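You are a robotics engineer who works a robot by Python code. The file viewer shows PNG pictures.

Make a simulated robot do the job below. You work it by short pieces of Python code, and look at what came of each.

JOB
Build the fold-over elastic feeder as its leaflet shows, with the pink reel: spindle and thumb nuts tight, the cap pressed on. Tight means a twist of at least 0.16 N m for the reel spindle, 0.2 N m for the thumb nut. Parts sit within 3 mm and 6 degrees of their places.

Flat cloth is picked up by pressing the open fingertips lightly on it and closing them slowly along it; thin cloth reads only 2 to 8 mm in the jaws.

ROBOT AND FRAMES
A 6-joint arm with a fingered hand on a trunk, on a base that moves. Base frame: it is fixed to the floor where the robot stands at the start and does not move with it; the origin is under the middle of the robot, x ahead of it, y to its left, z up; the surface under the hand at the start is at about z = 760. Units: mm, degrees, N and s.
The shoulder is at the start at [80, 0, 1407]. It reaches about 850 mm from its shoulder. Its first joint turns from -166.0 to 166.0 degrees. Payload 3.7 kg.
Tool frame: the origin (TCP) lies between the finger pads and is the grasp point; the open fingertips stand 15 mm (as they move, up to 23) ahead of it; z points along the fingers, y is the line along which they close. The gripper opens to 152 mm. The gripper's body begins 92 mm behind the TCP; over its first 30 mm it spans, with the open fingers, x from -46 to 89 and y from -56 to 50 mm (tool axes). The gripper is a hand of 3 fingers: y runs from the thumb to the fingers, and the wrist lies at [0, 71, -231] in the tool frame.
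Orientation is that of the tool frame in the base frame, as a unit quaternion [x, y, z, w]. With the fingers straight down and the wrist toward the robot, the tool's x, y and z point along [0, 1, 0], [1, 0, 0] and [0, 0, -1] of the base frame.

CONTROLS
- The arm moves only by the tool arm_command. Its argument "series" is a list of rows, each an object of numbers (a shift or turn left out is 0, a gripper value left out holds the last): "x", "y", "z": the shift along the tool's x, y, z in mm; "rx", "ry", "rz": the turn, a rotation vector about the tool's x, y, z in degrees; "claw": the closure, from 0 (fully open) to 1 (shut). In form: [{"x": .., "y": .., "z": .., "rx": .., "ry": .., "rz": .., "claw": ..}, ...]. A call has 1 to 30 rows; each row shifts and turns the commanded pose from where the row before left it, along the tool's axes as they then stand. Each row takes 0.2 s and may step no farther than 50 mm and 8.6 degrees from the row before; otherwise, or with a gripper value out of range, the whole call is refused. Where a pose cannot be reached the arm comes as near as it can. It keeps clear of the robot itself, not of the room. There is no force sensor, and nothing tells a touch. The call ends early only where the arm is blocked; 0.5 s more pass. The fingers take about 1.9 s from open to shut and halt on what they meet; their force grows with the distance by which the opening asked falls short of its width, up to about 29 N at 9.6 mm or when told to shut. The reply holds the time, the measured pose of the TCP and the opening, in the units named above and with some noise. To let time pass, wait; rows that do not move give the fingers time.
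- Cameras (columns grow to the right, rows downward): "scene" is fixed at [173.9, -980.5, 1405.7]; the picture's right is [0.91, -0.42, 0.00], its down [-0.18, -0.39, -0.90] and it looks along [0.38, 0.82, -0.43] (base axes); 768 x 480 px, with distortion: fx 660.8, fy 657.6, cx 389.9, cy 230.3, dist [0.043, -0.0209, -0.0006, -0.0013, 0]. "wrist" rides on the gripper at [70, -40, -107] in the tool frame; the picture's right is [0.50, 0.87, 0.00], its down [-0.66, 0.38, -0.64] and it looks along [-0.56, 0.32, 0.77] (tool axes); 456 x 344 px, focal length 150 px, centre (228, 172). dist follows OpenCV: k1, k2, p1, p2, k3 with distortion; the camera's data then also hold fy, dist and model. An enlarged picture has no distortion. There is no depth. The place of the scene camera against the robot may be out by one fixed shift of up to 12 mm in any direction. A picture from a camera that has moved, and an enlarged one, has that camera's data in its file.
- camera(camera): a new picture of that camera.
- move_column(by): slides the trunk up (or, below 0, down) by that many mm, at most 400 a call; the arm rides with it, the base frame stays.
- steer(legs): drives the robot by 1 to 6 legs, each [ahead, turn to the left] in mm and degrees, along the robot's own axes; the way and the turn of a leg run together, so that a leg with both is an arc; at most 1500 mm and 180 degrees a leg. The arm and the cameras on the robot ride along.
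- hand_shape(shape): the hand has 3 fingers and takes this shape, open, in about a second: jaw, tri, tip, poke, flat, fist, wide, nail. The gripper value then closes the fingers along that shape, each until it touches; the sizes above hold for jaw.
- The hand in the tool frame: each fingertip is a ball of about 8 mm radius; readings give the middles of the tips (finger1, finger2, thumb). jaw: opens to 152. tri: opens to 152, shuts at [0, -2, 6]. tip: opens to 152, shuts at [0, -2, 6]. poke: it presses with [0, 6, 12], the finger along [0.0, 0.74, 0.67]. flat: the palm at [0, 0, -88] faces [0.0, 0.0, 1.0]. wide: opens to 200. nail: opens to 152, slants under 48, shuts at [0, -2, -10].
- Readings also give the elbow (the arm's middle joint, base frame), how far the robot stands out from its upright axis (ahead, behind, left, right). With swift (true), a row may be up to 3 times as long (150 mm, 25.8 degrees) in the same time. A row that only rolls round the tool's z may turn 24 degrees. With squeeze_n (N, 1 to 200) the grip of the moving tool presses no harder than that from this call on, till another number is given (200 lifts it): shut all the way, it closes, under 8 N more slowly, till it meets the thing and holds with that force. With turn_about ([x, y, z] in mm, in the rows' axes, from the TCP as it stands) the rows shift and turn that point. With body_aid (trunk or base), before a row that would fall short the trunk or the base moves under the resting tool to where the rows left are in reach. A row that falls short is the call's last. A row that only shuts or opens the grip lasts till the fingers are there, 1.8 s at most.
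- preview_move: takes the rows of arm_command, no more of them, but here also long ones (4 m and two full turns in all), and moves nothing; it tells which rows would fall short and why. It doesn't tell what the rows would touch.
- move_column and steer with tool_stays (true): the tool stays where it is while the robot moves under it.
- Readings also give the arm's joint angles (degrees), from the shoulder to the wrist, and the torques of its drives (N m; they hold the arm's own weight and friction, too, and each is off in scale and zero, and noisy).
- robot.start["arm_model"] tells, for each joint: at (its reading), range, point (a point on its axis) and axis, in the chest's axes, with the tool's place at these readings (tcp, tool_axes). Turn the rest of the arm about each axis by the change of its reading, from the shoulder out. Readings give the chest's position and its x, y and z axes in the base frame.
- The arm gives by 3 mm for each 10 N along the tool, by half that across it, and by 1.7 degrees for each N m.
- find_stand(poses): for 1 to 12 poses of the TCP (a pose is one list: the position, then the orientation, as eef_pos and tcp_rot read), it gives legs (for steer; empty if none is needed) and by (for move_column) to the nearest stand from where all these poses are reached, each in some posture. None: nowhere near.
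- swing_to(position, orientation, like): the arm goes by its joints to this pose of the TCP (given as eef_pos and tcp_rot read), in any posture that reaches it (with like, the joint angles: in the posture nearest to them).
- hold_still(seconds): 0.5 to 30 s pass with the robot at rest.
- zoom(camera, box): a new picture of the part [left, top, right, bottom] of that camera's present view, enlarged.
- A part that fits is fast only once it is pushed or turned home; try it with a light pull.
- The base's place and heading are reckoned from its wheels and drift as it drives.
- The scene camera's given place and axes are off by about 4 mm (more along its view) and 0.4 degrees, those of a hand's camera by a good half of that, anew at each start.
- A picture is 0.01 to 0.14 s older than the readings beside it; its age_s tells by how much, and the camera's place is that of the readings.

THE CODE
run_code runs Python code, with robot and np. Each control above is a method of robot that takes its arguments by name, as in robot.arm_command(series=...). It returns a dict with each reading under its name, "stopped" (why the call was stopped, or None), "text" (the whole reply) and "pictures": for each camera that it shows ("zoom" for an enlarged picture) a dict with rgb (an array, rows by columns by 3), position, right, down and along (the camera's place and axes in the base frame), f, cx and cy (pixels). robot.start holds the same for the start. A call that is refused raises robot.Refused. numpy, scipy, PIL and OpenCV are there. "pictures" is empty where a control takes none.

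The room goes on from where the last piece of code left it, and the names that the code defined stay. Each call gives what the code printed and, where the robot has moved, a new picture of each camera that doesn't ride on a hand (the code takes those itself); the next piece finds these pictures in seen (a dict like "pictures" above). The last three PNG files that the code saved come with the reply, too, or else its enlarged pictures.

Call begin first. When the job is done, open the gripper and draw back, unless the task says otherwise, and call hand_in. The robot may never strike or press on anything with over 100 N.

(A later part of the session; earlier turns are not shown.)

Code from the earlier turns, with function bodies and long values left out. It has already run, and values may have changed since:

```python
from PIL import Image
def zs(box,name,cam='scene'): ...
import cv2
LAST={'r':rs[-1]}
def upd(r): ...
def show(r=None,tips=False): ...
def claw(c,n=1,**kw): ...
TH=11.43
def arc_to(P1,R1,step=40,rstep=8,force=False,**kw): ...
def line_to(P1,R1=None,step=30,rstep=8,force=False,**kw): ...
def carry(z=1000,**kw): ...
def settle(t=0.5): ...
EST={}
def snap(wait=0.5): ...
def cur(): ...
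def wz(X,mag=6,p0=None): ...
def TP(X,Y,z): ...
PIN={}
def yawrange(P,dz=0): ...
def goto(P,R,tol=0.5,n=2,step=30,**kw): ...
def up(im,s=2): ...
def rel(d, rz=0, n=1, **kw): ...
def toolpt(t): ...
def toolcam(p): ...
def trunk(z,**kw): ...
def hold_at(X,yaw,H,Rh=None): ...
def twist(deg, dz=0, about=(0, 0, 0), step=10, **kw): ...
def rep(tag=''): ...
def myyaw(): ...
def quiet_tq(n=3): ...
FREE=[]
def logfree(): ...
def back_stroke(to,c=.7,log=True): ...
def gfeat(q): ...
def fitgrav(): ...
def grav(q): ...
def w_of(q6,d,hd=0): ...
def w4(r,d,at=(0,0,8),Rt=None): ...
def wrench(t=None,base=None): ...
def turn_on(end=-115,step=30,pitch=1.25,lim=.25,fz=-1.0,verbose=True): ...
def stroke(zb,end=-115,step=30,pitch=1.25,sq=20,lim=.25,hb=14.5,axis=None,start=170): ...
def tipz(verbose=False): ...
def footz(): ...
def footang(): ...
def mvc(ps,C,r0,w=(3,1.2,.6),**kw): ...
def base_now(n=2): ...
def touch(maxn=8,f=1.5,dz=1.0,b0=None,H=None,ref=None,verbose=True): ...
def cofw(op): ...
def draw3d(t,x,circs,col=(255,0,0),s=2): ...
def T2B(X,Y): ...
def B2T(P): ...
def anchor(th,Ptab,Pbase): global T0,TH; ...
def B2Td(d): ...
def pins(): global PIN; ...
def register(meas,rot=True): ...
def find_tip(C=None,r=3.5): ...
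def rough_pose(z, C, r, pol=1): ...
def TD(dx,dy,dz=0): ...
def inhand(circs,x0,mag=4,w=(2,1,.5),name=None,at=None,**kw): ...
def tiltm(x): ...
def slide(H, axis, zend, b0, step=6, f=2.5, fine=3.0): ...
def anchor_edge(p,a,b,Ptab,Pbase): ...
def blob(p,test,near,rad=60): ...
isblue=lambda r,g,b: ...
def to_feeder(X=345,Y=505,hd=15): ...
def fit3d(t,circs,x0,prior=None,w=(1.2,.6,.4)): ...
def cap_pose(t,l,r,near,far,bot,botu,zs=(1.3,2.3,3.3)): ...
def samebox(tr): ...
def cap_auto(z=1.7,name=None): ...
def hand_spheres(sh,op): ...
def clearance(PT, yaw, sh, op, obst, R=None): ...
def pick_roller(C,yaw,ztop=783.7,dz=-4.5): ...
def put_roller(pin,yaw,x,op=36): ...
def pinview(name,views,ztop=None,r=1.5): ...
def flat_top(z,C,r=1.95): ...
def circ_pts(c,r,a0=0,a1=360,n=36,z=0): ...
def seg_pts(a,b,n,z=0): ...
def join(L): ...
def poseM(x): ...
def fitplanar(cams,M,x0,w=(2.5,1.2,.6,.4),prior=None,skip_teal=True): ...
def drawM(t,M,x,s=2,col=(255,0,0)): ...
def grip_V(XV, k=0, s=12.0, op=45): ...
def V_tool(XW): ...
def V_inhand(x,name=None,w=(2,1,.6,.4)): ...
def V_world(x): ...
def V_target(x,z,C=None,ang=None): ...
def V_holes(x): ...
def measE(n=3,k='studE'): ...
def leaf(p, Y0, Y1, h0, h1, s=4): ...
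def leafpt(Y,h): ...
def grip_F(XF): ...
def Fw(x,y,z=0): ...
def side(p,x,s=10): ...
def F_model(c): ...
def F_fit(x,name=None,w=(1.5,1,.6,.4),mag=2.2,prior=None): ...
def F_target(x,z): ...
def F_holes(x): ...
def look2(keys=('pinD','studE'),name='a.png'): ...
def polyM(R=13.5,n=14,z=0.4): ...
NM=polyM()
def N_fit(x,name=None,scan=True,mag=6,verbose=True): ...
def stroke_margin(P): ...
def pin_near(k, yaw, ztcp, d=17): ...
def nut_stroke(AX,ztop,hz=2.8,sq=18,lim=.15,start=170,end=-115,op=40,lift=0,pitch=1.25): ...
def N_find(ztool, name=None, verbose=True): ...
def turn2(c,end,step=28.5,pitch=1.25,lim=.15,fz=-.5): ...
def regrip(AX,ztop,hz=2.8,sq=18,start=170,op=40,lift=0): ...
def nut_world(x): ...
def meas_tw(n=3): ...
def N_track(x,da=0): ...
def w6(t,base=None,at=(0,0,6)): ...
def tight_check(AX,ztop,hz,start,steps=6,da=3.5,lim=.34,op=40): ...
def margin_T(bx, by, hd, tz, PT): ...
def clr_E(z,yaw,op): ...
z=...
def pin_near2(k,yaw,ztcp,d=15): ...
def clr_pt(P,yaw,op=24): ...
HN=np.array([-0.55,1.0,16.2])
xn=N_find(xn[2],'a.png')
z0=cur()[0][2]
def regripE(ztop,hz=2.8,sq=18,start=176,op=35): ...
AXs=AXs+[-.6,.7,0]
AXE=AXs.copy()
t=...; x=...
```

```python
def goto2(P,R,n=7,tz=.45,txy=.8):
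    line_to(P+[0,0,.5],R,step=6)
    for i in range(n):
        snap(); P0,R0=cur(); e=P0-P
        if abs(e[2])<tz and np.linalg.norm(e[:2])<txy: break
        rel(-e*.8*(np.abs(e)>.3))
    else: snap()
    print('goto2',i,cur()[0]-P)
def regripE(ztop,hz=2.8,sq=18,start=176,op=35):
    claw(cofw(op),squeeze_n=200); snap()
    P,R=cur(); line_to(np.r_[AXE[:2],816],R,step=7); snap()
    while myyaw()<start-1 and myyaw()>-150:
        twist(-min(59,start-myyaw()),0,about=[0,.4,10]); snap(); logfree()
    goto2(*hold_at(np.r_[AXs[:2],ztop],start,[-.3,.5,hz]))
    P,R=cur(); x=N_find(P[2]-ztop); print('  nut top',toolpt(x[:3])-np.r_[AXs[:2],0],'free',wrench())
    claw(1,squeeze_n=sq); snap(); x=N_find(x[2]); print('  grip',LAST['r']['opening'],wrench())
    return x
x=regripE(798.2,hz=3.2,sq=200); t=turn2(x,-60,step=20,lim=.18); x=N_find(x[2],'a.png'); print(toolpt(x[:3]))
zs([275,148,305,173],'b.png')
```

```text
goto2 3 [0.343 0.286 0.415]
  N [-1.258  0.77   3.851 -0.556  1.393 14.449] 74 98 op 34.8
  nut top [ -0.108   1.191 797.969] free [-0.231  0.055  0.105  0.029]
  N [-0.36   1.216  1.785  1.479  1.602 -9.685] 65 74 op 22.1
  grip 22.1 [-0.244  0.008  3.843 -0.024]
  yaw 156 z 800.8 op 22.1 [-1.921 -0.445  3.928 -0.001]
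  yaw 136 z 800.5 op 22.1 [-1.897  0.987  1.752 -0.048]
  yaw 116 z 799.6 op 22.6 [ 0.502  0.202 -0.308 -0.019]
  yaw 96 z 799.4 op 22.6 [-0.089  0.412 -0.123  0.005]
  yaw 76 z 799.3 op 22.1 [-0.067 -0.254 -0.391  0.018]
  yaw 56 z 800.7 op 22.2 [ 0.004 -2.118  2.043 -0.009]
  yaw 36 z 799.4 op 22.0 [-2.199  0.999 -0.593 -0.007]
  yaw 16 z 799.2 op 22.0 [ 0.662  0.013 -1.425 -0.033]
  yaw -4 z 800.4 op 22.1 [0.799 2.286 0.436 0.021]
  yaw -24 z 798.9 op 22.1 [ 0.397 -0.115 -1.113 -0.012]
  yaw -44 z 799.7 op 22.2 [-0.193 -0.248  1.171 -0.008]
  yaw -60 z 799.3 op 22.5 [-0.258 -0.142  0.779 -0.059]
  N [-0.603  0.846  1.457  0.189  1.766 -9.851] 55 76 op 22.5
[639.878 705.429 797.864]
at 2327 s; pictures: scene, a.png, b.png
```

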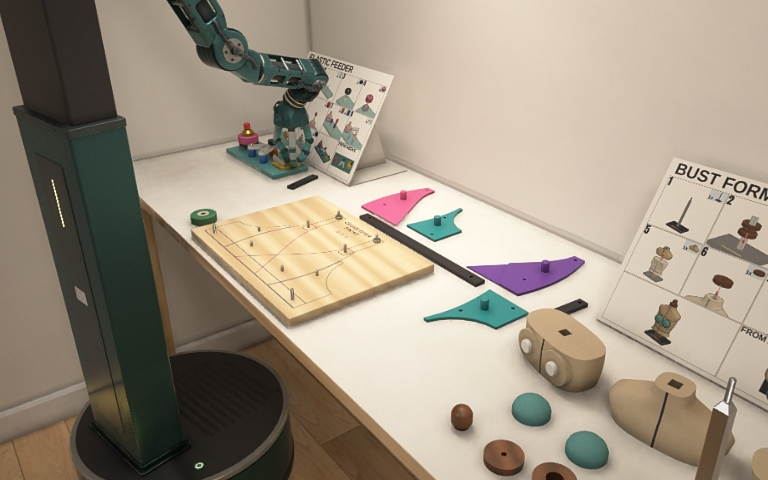

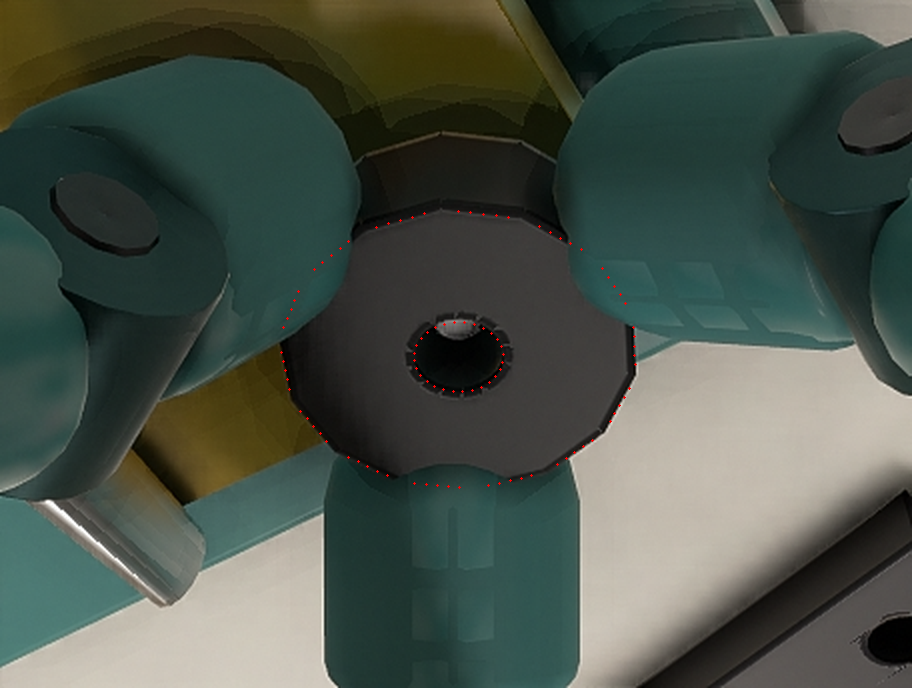

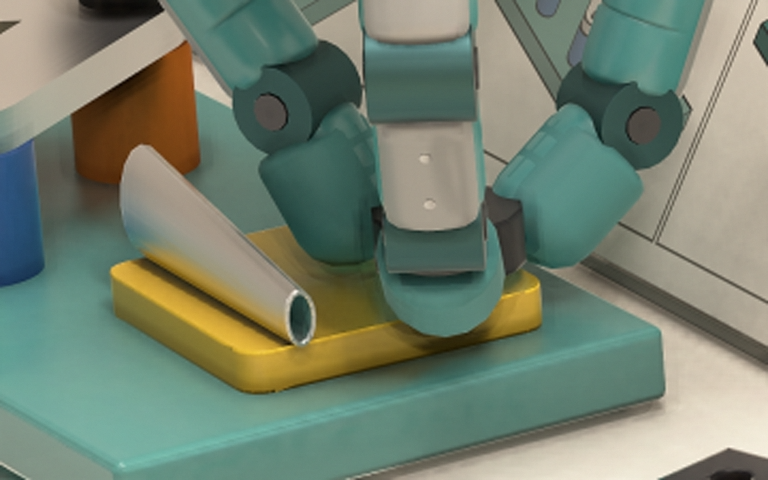

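```python
x=regripE(797.8,hz=4.0,sq=200); t=turn2(x,-60,step=15,lim=.17,fz=1.5); x=N_find(x[2],'a.png'); print(toolpt(x[:3]))
zs([275,148,305,173],'b.png')
```

```text
goto2 6 [0.716 0.183 0.155]
  N [ 0.009  0.564  4.047  1.687  1.215 20.657] 73 98 op 36.4
  nut top [  0.717  -0.121 797.907] free [-0.012  0.099 -0.546  0.003]
  N [-0.274  0.234  3.506  1.065  1.032 19.501] 58 69 op 23.8
  grip 23.8 [0.486 0.032 3.45  0.002]
  yaw 161 z 801.2 op 23.8 [ 1.792  1.764  3.899 -0.123]
  yaw 146 z 801.1 op 24.0 [ 2.47  -0.57   4.212 -0.1  ]
  yaw 131 z 800.7 op 24.0 [ 0.838 -0.029  1.595 -0.103]
  yaw 116 z 801.1 op 24.0 [-0.045 -2.067  2.267 -0.097]
  yaw 102 z 800.9 op 23.9 [ 0.429 -0.073  2.14  -0.156]
  yaw 87 z 800.3 op 23.9 [ 0.571  0.406  1.795 -0.232]
TIGHT?
  N [-0.81  -0.113  3.5    0.853  1.33  13.6  ] 61 69 op 23.9
[639.561 706.109 796.793]
at 2360 s; pictures: scene, a.png, b.png
```

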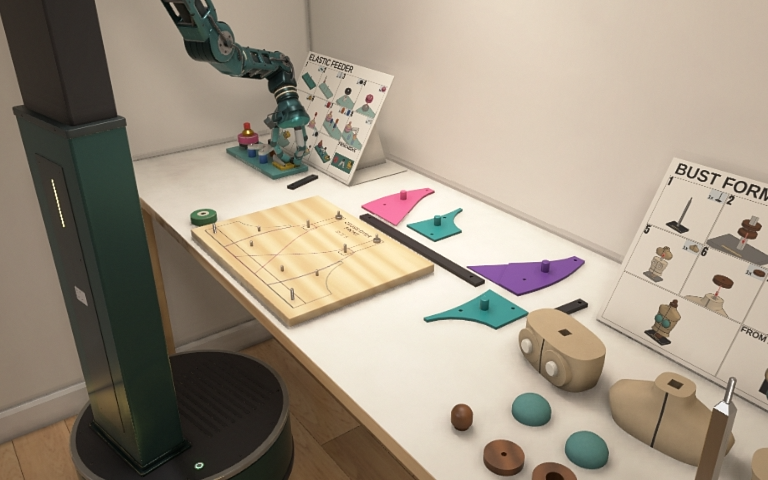

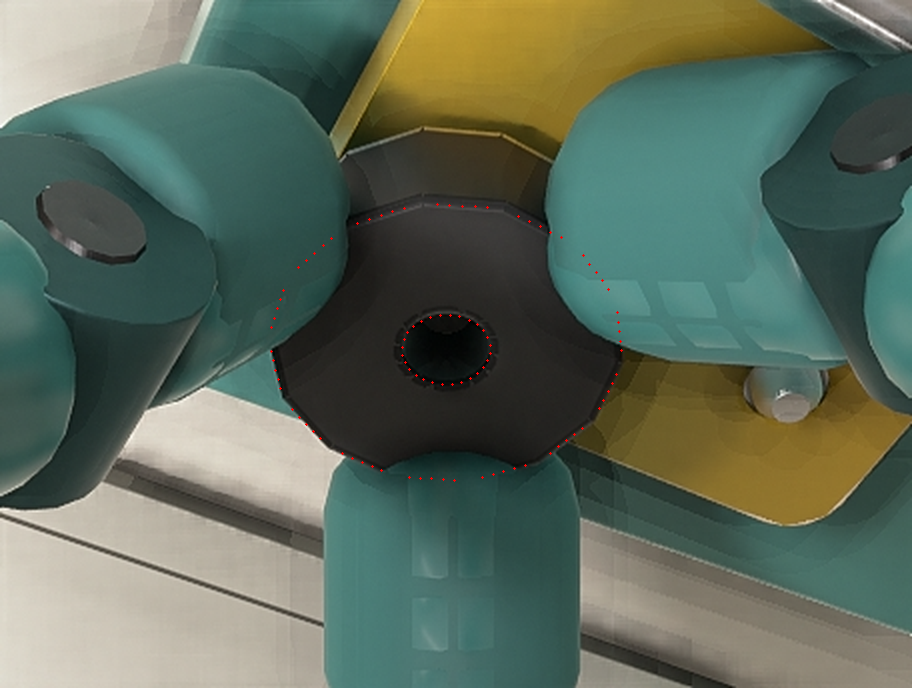

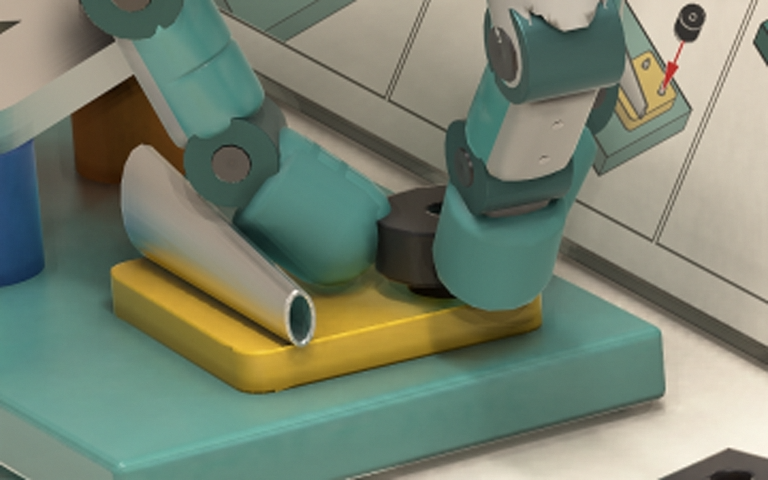

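```python
t=quiet_tq(3); snap(0); print('%.1f'%myyaw(),w6(t)[0],'nut %.1f'%nut_world(x))
for i in range(7):
    twist(5,0,about=np.r_[x[:2],8]); snap(); t=quiet_tq(3); snap(0); a=w6(t)[0]; x=N_track(x)
    print('  %.1f'%myyaw(),a,'nut %.1f'%nut_world(x),'z %.1f'%cur()[0][2],LAST['r']['opening'],x[:3])
    if -a[5]>.36: break
zs([275,148,305,173],'b.png')
```

```text
86.7 [ 0.241  0.435  1.963 -0.032  0.004 -0.27 ] nut 24.0
  81.6 [ 0.037  0.571  1.959 -0.078 -0.058 -0.273] nut 19.0 z 800.7 24.1 [-0.697  0.017  3.51 ]
  76.6 [ 0.065  0.491  2.193 -0.052 -0.03  -0.29 ] nut 14.2 z 801.0 24.1 [-0.691  0.027  3.578]
  71.9 [ 0.294  0.534  1.875 -0.049 -0.025 -0.312] nut 9.8 z 800.9 23.9 [-0.493 -0.081  3.322]
  66.9 [ 0.248  0.54   2.168 -0.045 -0.029 -0.34 ] nut 5.1 z 800.9 23.9 [-0.488 -0.076  3.387]
  61.5 [-1.724  1.164  2.134  0.041  0.053 -0.354] nut 0.4 z 800.7 24.0 [-0.624 -0.151  3.457]
  56.7 [-1.732  1.259  2.295  0.026  0.034 -0.34 ] nut 23.5 z 801.2 24.2 [-0.484  0.254  3.665]
  51.3 [-1.97   2.763  1.833  0.048  0.067 -0.268] nut 22.4 z 802.0 23.6 [-0.933  2.765  5.761]
at 2381 s; pictures: scene, b.png
```

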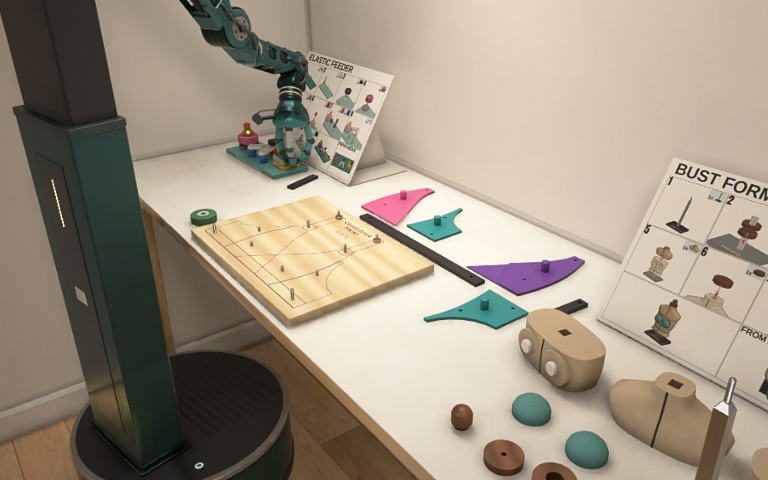

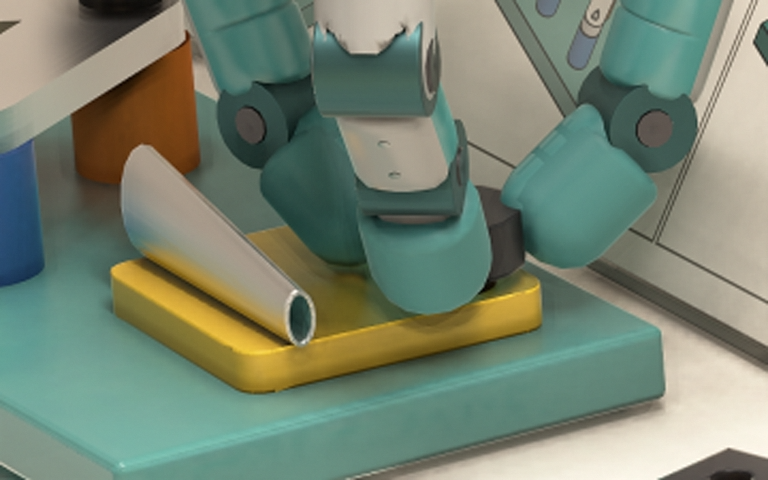

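```python
twist(-5,0,about=[-.5,.3,8]); claw(cofw(34),squeeze_n=200); snap(); xo=N_find(3.5); print(nut_world(xo),toolpt(xo[:3]))
def tight_check(AX,ztop,hz,start,steps=6,da=3.0,lim=.30):
    goto2(*hold_at(np.r_[AX[:2],ztop],start,[-.3,.4,hz]))
    base=base_now(4); P,R=cur(); x=N_find(P[2]-ztop); print('  z',P[2],'nut %.1f'%nut_world(x))
    claw(1,squeeze_n=200); snap(); x=N_track(x); print('  grip',LAST['r']['opening'],w6(quiet_tq(2),base)[0])
    for i in range(steps):
        twist(da,0,about=np.r_[x[:2],8]); snap(); t=quiet_tq(3); snap(0); a=w6(t,base)[0]; x=N_track(x)
        print('  %.1f'%myyaw(),a,'nut %.1f'%nut_world(x),'z %.1f'%cur()[0][2],LAST['r']['opening'])
        if -a[5]>lim: break
    return x,base
x,_=tight_check(AXs,797.6,3.6,66)
zs([275,148,305,173],'b.png')
```

```text
N [-0.53   0.393  1.76   0.861  1.622  8.89 ] 72 98 op 34.4
23.624515514759175 [639.981 704.808 797.879]
goto2 2 [-0.043  0.019 -0.269]
  N [-1.137  0.315  3.883  2.186  1.192 19.634] 72 98 op 34.4
  z 800.9664953039323 nut 23.0
  grip 22.8 [ 1.265 -1.301  2.795 -0.094 -0.076  0.089]
  63.5 [ 1.636 -1.078  2.344 -0.117 -0.086 -0.07 ] nut 23.7 z 801.4 22.8
  60.6 [-0.4   -1.869  4.648 -0.087 -0.074 -0.176] nut 23.1 z 801.9 22.6
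  58.1 [ 0.61  -2.418  4.036 -0.176 -0.151 -0.298] nut 22.6 z 801.5 22.9
  55.0 [-0.138 -2.107  4.315 -0.109 -0.082 -0.328] nut 20.2 z 802.2 22.6
at 2403 s; pictures: scene, b.png
```

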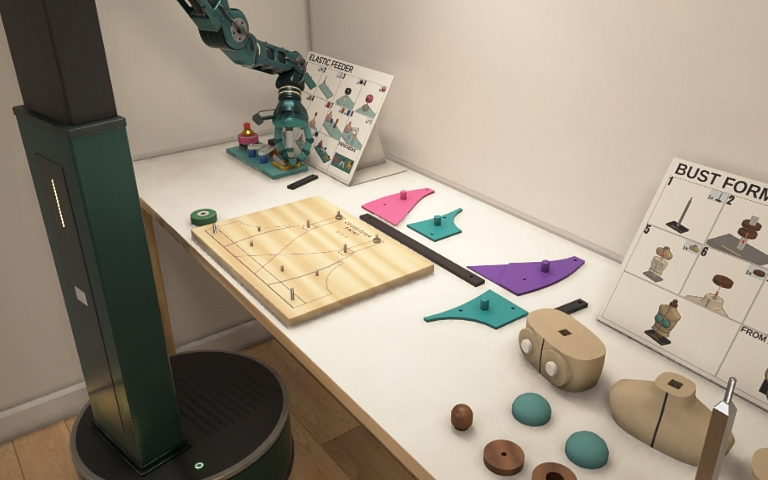

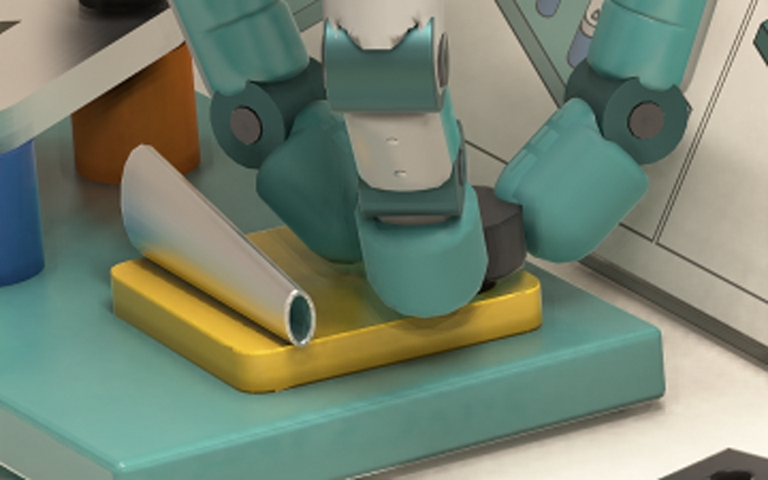

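```python
twist(-5,0,about=[-.5,.3,8]); claw(cofw(35),squeeze_n=200); snap(); xo=N_find(3.8); print(nut_world(xo))
P,R=cur(); line_to(np.r_[P[:2],835],R,step=9); snap()
register({'studE':AXs},rot=False)
arc_to(TP(625,600,835),TH+90,step=20); claw(cofw(70)); print(yawrange(TP(625,600,790)))
line_to(TP(625,600,792),TH+90,step=12); snap(); show()
Image.fromarray(up(EST['p']['rgb'],2)).save('b.png')
NC=np.r_[PIN['pinC'][:2],810]; z=wz(NC,6); Image.fromarray(up(z['rgb'],2)).save('a.png'); print(z['position']-NC)
```

```text
N [-0.873  0.601  3.959 -0.492 -1.173 15.27 ] 71 98 op 36.5
20.456487528982485
TH 15.195077246348411 T0 [ 34.293 -12.885] base [336.265 395.267  11.805]
res [0. 0.]
Traceback (most recent call last):
  File "code191", line 4, in <module>
    arc_to(TP(625,600,835),TH+90,step=20); claw(cofw(70)); print(yawrange(TP(625,600,790)))
    ~~~~~~^^^^^^^^^^^^^^^^^^^^^^^^^^^^^^^
  File "code11", line 30, in arc_to
    if bad and not force: raise Exception(f'unreachable rows {bad} of {len(rows)}')
                          ^^^^^^^^^^^^^^^^^^^^^^^^^^^^^^^^^^^^^^^^^^^^^^^^^^^^^^^^^
Exception: unreachable rows [1, 2, 3, 4, 5, 6, 7, 8, 9] of 9
at 2407 s; pictures: scene, 5004_zoom.png
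```

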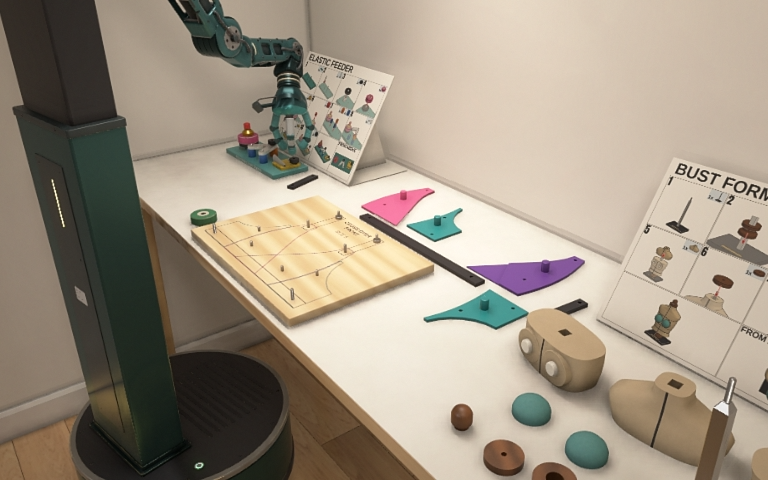

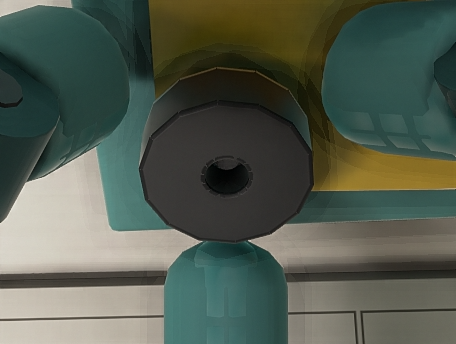

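```python
show(); P,R=cur(); trunk(1470,tool_stays=True); snap(); show()
print(yawrange(cur()[0]),yawrange(TP(625,600,835)),yawrange(TP(625,600,792)))
line_to(np.r_[P[:2],838],TH+110); arc_to(TP(625,600,838),TH+100,step=20); claw(cofw(70))
line_to(TP(625,600,792),TH+88,step=12); snap(); show()
Image.fromarray(up(EST['p']['rgb'],2)).save('b.png')
NC=np.r_[PIN['pinC'][:2],810]; z=wz(NC,6); Image.fromarray(up(z['rgb'],2)).save('a.png'); print(z['position']-NC)
```

```text
t 2407.4 P [638.7 705.9 835. ] yaw 74.4 zax [-0.004  0.001 -1.   ] open 36.5 q [-13.1, 26.2, 54.2, -22.9, -113.6, -37.0] base [255.2, 456.7, 27.0] chz 1433.8
t 2409.1 P [639.9 705.3 834.5] yaw 74.4 zax [-0.004  0.001 -1.   ] open 36.5 q [-13.1, 30.5, 38.3, -21.5, -102.7, -32.4] base [255.2, 456.7, 27.0] chz 1469.4
[(-180, -170), (-155, 175)] [(-180, -145), (-130, -10), (95, 175)] [(-180, -145), (-130, 175)]
t 2415.9 P [480.5 730.7 792.3] yaw 103.3 zax [ 0.    -0.004 -1.   ] open 70.7 q [-38.8, 11.4, 59.5, -23.7, -103.8, -36.0] base [255.2, 456.7, 27.0] chz 1469.4
[-183.836 -137.56    88.338]
at 2416 s; pictures: scene, b.png, a.png
```

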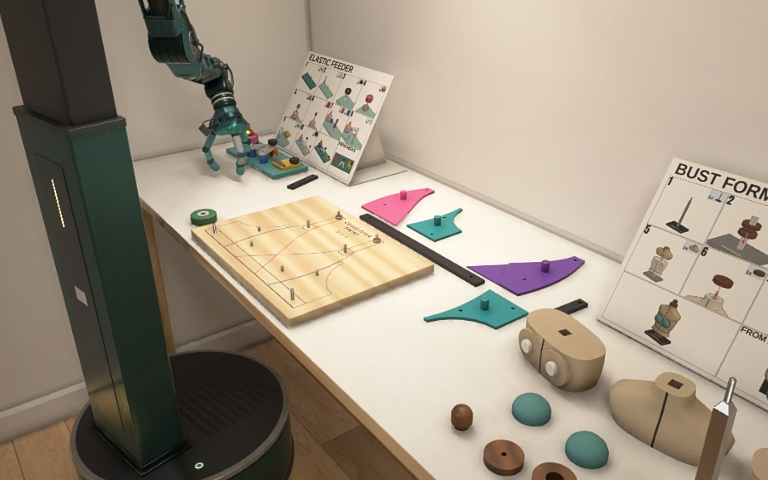

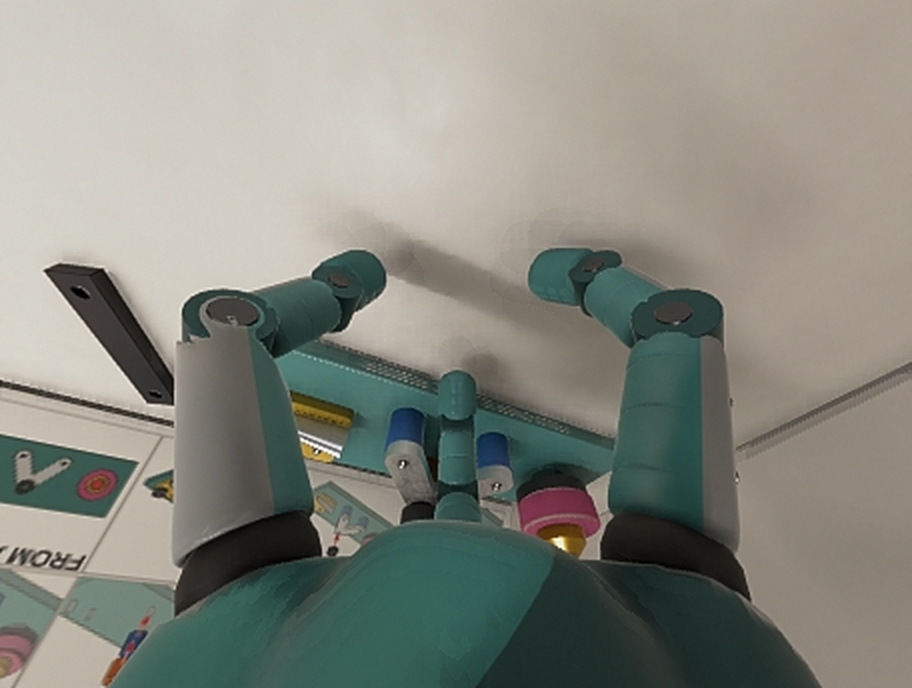

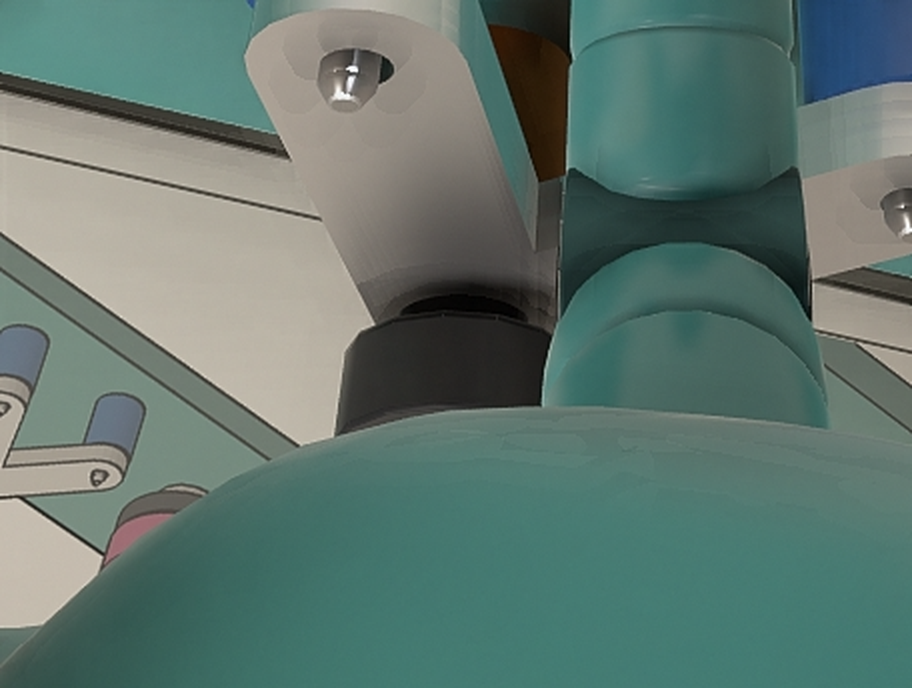

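```python
zs([258,132,310,172],'b.png')
line_to(TP(625,600,850),TH+110,step=15); trunk(1432,tool_stays=True); snap()
AX=PIN['pinC']+[0,0.3,0]
for dz in (0,-10,-20): print(dz,yawrange(np.r_[AX[:2],826],dz))
claw(cofw(42)); arc_to(np.r_[AX[:2],852],TH+150,step=15); snap(); show()
P,R=cur(); x=N_fit(np.r_[R.inv().apply(np.r_[AX[:2],822]-P),0,0,0],'a.png'); print(toolpt(x[:3])-np.r_[AX[:2],0])
```

```text
0 [(-180, -155), (-140, -15), (85, 175)]
-10 [(-180, -155), (-140, -5), (75, 175)]
-20 [(-180, -155), (-140, 10), (60, 175)]
t 2423.7 P [605.3 813.1 851.6] yaw 165.4 zax [-0.    -0.003 -1.   ] open 42.8 q [-31.1, 17.7, 71.9, -38.9, -79.1, -103.0] base [255.2, 456.7, 27.0] chz 1433.9
  N [ 0.833 -0.025 29.794  0.288  1.537  3.002] 71 98 op 42.8
[ -1.162  -0.658 821.816]
at 2424 s; pictures: scene, b.png, a.png
```

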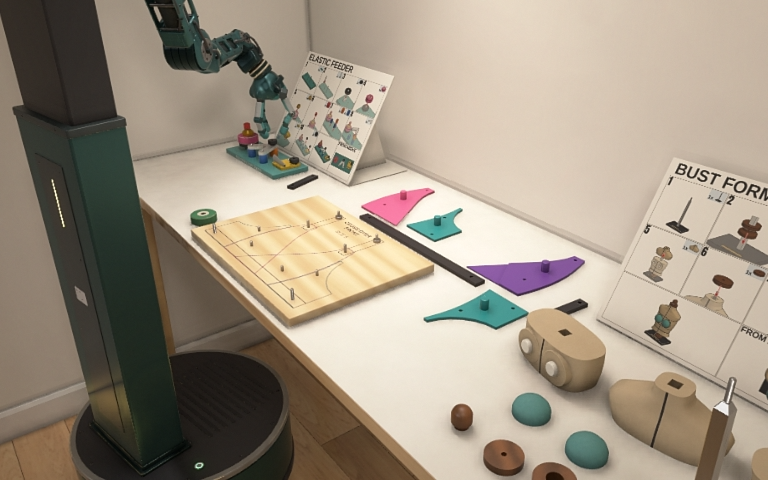

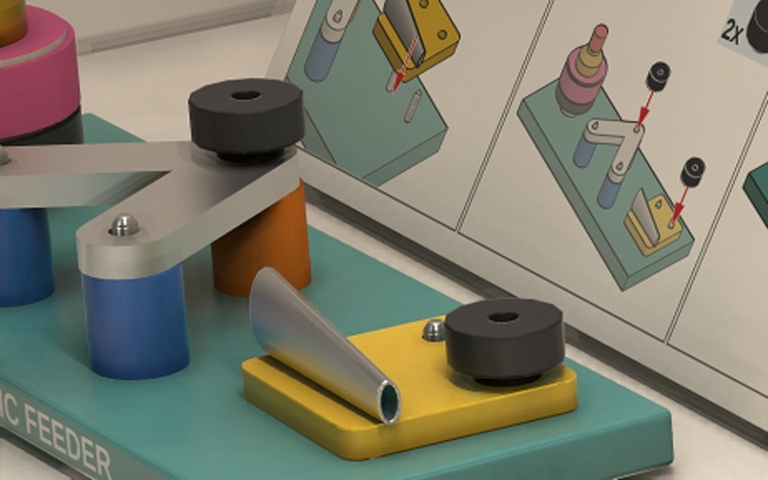

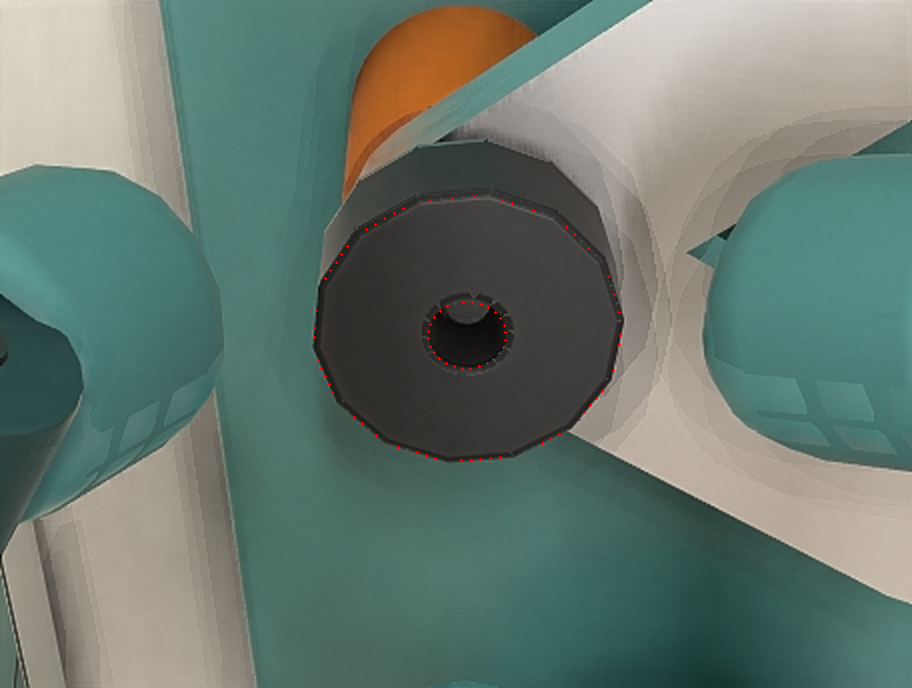

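```python
AX=np.r_[toolpt(x[:3])[:2]+[.3,.3],816.4]
claw(cofw(38)); line_to(np.r_[AX[:2],835],TH+100,step=8); snap(); n1=len(FREE)
for y in (100,120,140,160,175,150,125,100):
    line_to(np.r_[AX[:2],835],TH+y); snap(); logfree(); settle(.5); logfree()
NEW=FREE[n1:]; FREE[:]=FREE[:n1:6]+NEW*3; fitgrav()
goto2(*hold_at(np.r_[AX[:2],821.7],100,[-.3,.4,3.8]))
base=base_now(4); P,R=cur(); x=N_find(P[2]-821.7); print('  z',P[2],'nut %.1f'%nut_world(x),toolpt(x[:3])-np.r_[AX[:2],0])
claw(1,squeeze_n=200); snap(); x=N_track(x); print('  grip',LAST['r']['opening'],w6(quiet_tq(2),base)[0])
def N_track(x):
    t=toolcam(wz(toolpt([0,0,x[2]]),6)); best=None
    for a in (0,-4,-8,4,8):
        z0=x[2]; r=fitplanar([t],NM,np.r_[x[:3],0,0,x[5]+a],w=(1.0,.5,.35),prior=lambda x:np.r_[x[3:5]*.15,(x[2]-z0)*.15])
        if best is None or r[1]>best[1]: best=r
    return best[0]
def step_log(x,da,base):
    twist(da,0,about=np.r_[x[:2],8]); snap(); t=quiet_tq(2); snap(0); a=w6(t,base)[0]; x=N_track(x)
    print('  %.1f'%myyaw(),a,'nut %.1f'%nut_world(x),'rel %.1f'%(x[5]%(360/14)),'z %.1f'%cur()[0][2],LAST['r']['opening']); return x,a
for i in range(8):
    x,a=step_log(x,-4,base)
    if abs(a[5])>.55: break
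```

```text
grav res [0.062 0.216 0.054 0.011 0.017 0.031]
goto2 6 [-0.671  0.851 -0.504]
  N [-0.068 -0.062  3.571  1.23  -0.465  5.081] 79 98 op 39.2
  z 825.0644798128111 nut 20.5 [ -0.684   0.366 821.494]
  grip 24.7 [-1.255 -1.362  2.275  0.001  0.     0.011]
  104.0 [-1.716 -1.788  2.886  0.024  0.033  0.256] nut 20.3 rel 8.9 z 823.9 24.6
  107.5 [-1.786 -0.087  2.589  0.063  0.117  0.279] nut 22.9 rel 9.7 z 824.2 24.7
  111.5 [-2.578 -1.112  2.857  0.077  0.13   0.31 ] nut 0.7 rel 10.3 z 824.1 25.4
  115.8 [-2.251 -1.076  2.99   0.061  0.09   0.268] nut 5.8 rel 9.4 z 824.5 25.1
  119.8 [-1.471  0.774  4.158  0.02   0.096  0.167] nut 10.9 rel 8.3 z 824.4 24.9
  124.0 [ 0.598  0.399  4.483 -0.041 -0.001  0.084] nut 15.8 rel 7.7 z 824.7 24.7
  128.0 [-1.947 -1.05   4.789  0.004  0.036  0.093] nut 20.4 rel 7.1 z 825.0 24.8
  132.0 [-1.203 -2.288  5.028 -0.034 -0.056  0.092] nut 25.2 rel 6.3 z 825.4 24.7
at 2475 s; pictures: scene, 5172_zoom.png, 5179_zoom.png, 5186_zoom.png
```

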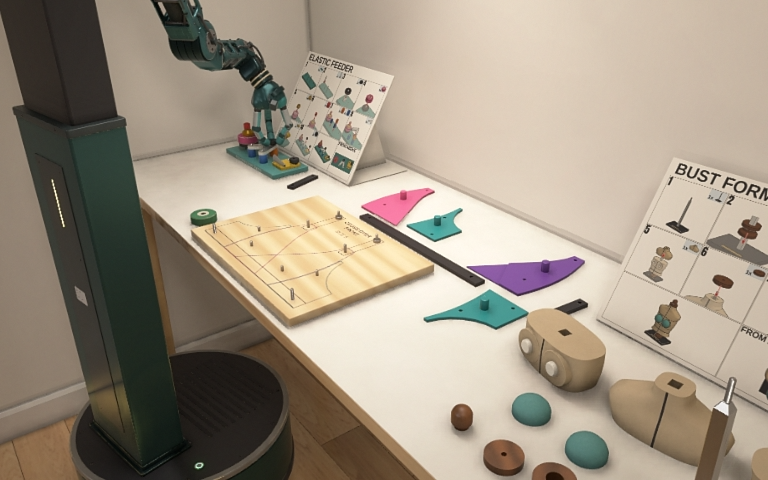

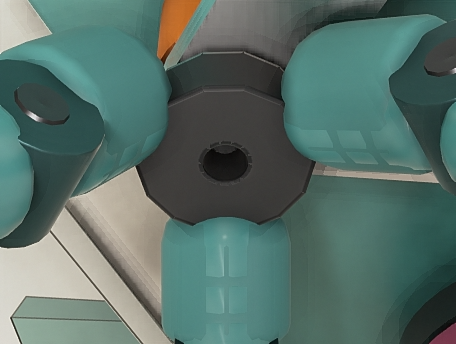

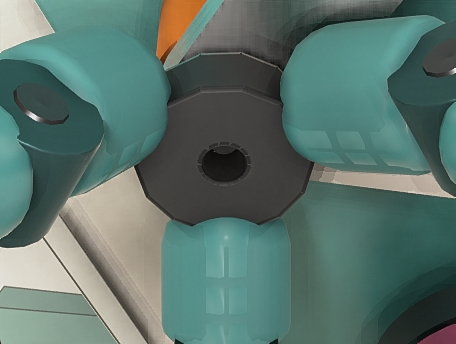

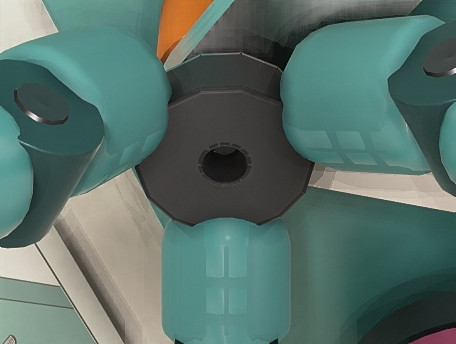

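```python
rel([.4,.6,-.6]); snap()
for i in range(12):
    x,a=step_log(x,4,base)
    if -a[5]>.40: break
zs([258,135,288,160],'b.png')
```

```text
128.5 [-0.848 -2.353  4.363 -0.028 -0.051  0.033] nut 22.4 rel 5.7 z 825.2 24.7
  124.5 [-0.047 -0.028  4.352 -0.056 -0.042 -0.068] nut 19.1 rel 4.9 z 825.3 24.7
  120.3 [-0.687 -1.734  4.647 -0.025 -0.052 -0.06 ] nut 15.2 rel 4.6 z 825.4 24.6
  116.5 [ 0.052  0.646  4.254 -0.066 -0.053 -0.156] nut 12.4 rel 3.6 z 825.3 24.6
  112.6 [ 0.749  2.407  3.89  -0.079 -0.028 -0.243] nut 8.9 rel 3.2 z 824.5 24.6
  108.6 [ 1.184  2.534  3.829 -0.103 -0.05  -0.277] nut 5.9 rel 2.1 z 824.8 24.6
  104.6 [-0.85   2.141  4.871 -0.035  0.028 -0.281] nut 2.3 rel 1.9 z 824.9 24.7
  100.8 [ 0.22   1.384  4.764 -0.053 -0.012 -0.289] nut 24.9 rel 1.1 z 824.8 24.8
  96.6 [ 2.502  2.556  4.206 -0.095 -0.061 -0.187] nut 23.6 rel 23.9 z 824.9 24.4
  92.6 [ 2.602  3.368  2.455 -0.11  -0.123 -0.334] nut 24.0 rel 19.4 z 824.6 25.1
  88.8 [ 2.605  3.388  2.72  -0.092 -0.105 -0.327] nut 20.1 rel 19.6 z 824.5 25.1
  85.0 [ 2.324  2.411  4.151 -0.106 -0.132 -0.45 ] nut 20.3 rel 15.6 z 824.3 25.3
at 2504 s; pictures: scene, b.png
```

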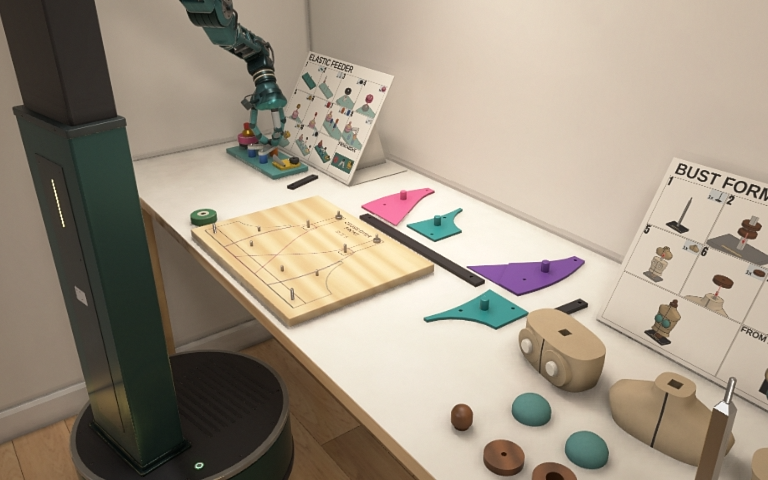

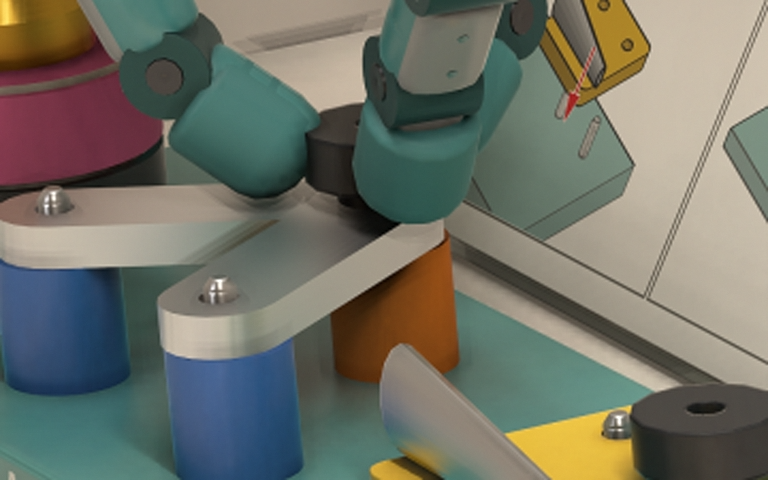

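```python
twist(-4,0,about=np.r_[x[:2],8]); claw(cofw(42),squeeze_n=200); snap(); xo=N_find(3.5); print(nut_world(xo),toolpt(xo[:3]))
P,R=cur(); line_to(np.r_[P[:2],836],R,step=6); line_to(np.r_[P[:2],845],TH+125,step=10); arc_to(TP(735,600,880),TH+130,step=15); claw(cofw(110))
arc_to(TP(755,585,880),TH+150,step=15); snap(); show()
Image.fromarray(up(EST['p']['rgb'],2)).save('b.png')
z=wz(leafpt(520,42),4); Image.fromarray(leaf(z,575,460,5,85,8)).save('a.png')
```

```text
N [ 0.28  -1.364  2.043  0.031  1.234 16.828] 79 98 op 41.9
22.398612360808258 [604.686 811.928 821.733]
t 2514.3 P [608.9 749.  880.1] yaw 165.3 zax [ 0.003 -0.008 -1.   ] open 108.0 q [-25.2, 8.4, 91.7, -37.0, -83.6, -114.2] base [255.2, 456.7, 27.0] chz 1431.7
at 2514 s; pictures: scene, b.png, a.png
```

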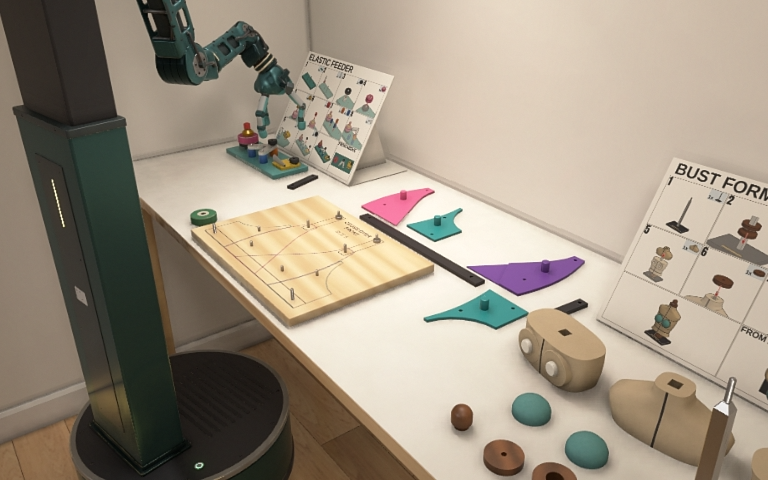

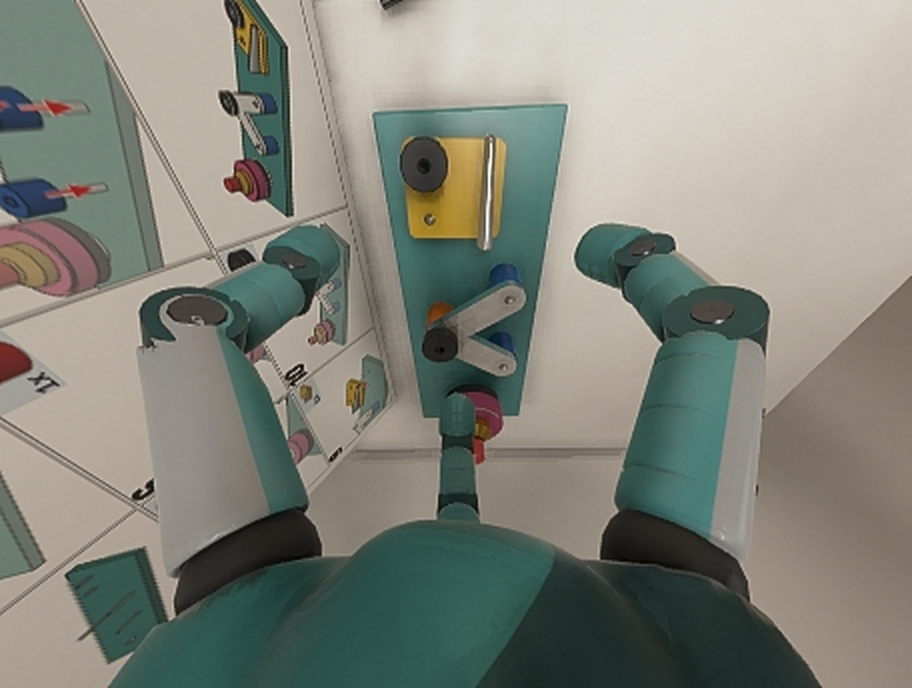

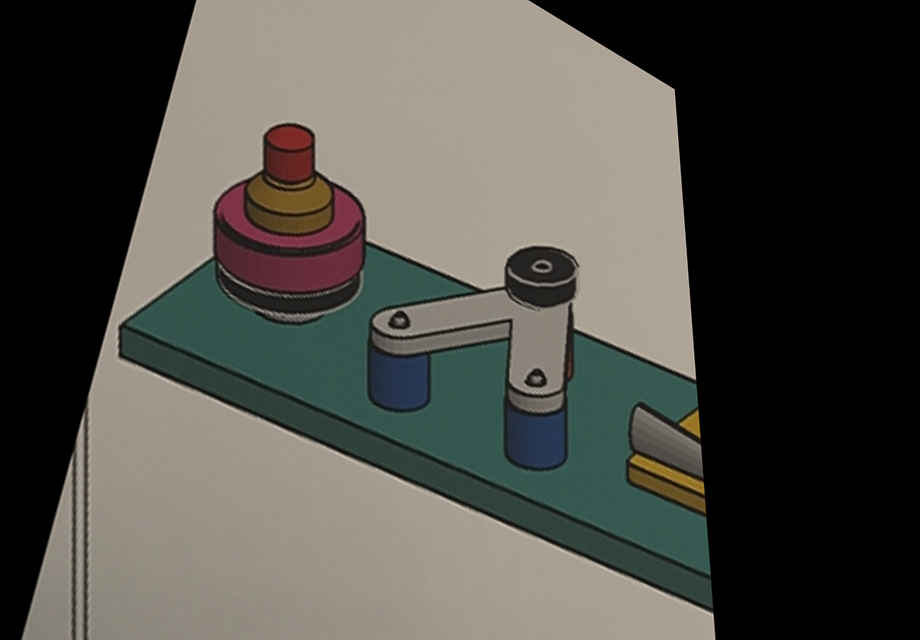

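```python
arc_to(TP(690,540,915),TH+125,step=25); trunk(1455); snap(); carry(z=985); claw(0.0,squeeze_n=200)
upd(robot.steer(legs=[[-200,0]])); snap(); show()
zs([220,115,312,182],'a.png')
s0=robot.start['pictures']['scene']['rgb']; s1=robot.camera(camera='scene')['pictures']['scene']['rgb']
Image.fromarray(np.concatenate([s0,s1],0)).resize((1152,1440)).save('b.png')
d=np.abs(cv2.GaussianBlur(s0,(3,3),0).astype(int)-cv2.GaussianBlur(s1,(3,3),0).astype(int)).max(2); Image.fromarray(np.clip(d*3,0,255).astype(np.uint8)).resize((1152,720)).save('c.png')
```

```text
t 2523.4 P [426.  219.9 984.9] yaw 97.0 zax [-0.006 -0.    -1.   ] open 151.5 q [49.5, 1.7, 118.3, -34.3, -96.4, -130.8] base [79.0, 364.1, 27.2] chz 1453.2
at 2523 s; pictures: scene, a.png, b.png, c.png
```

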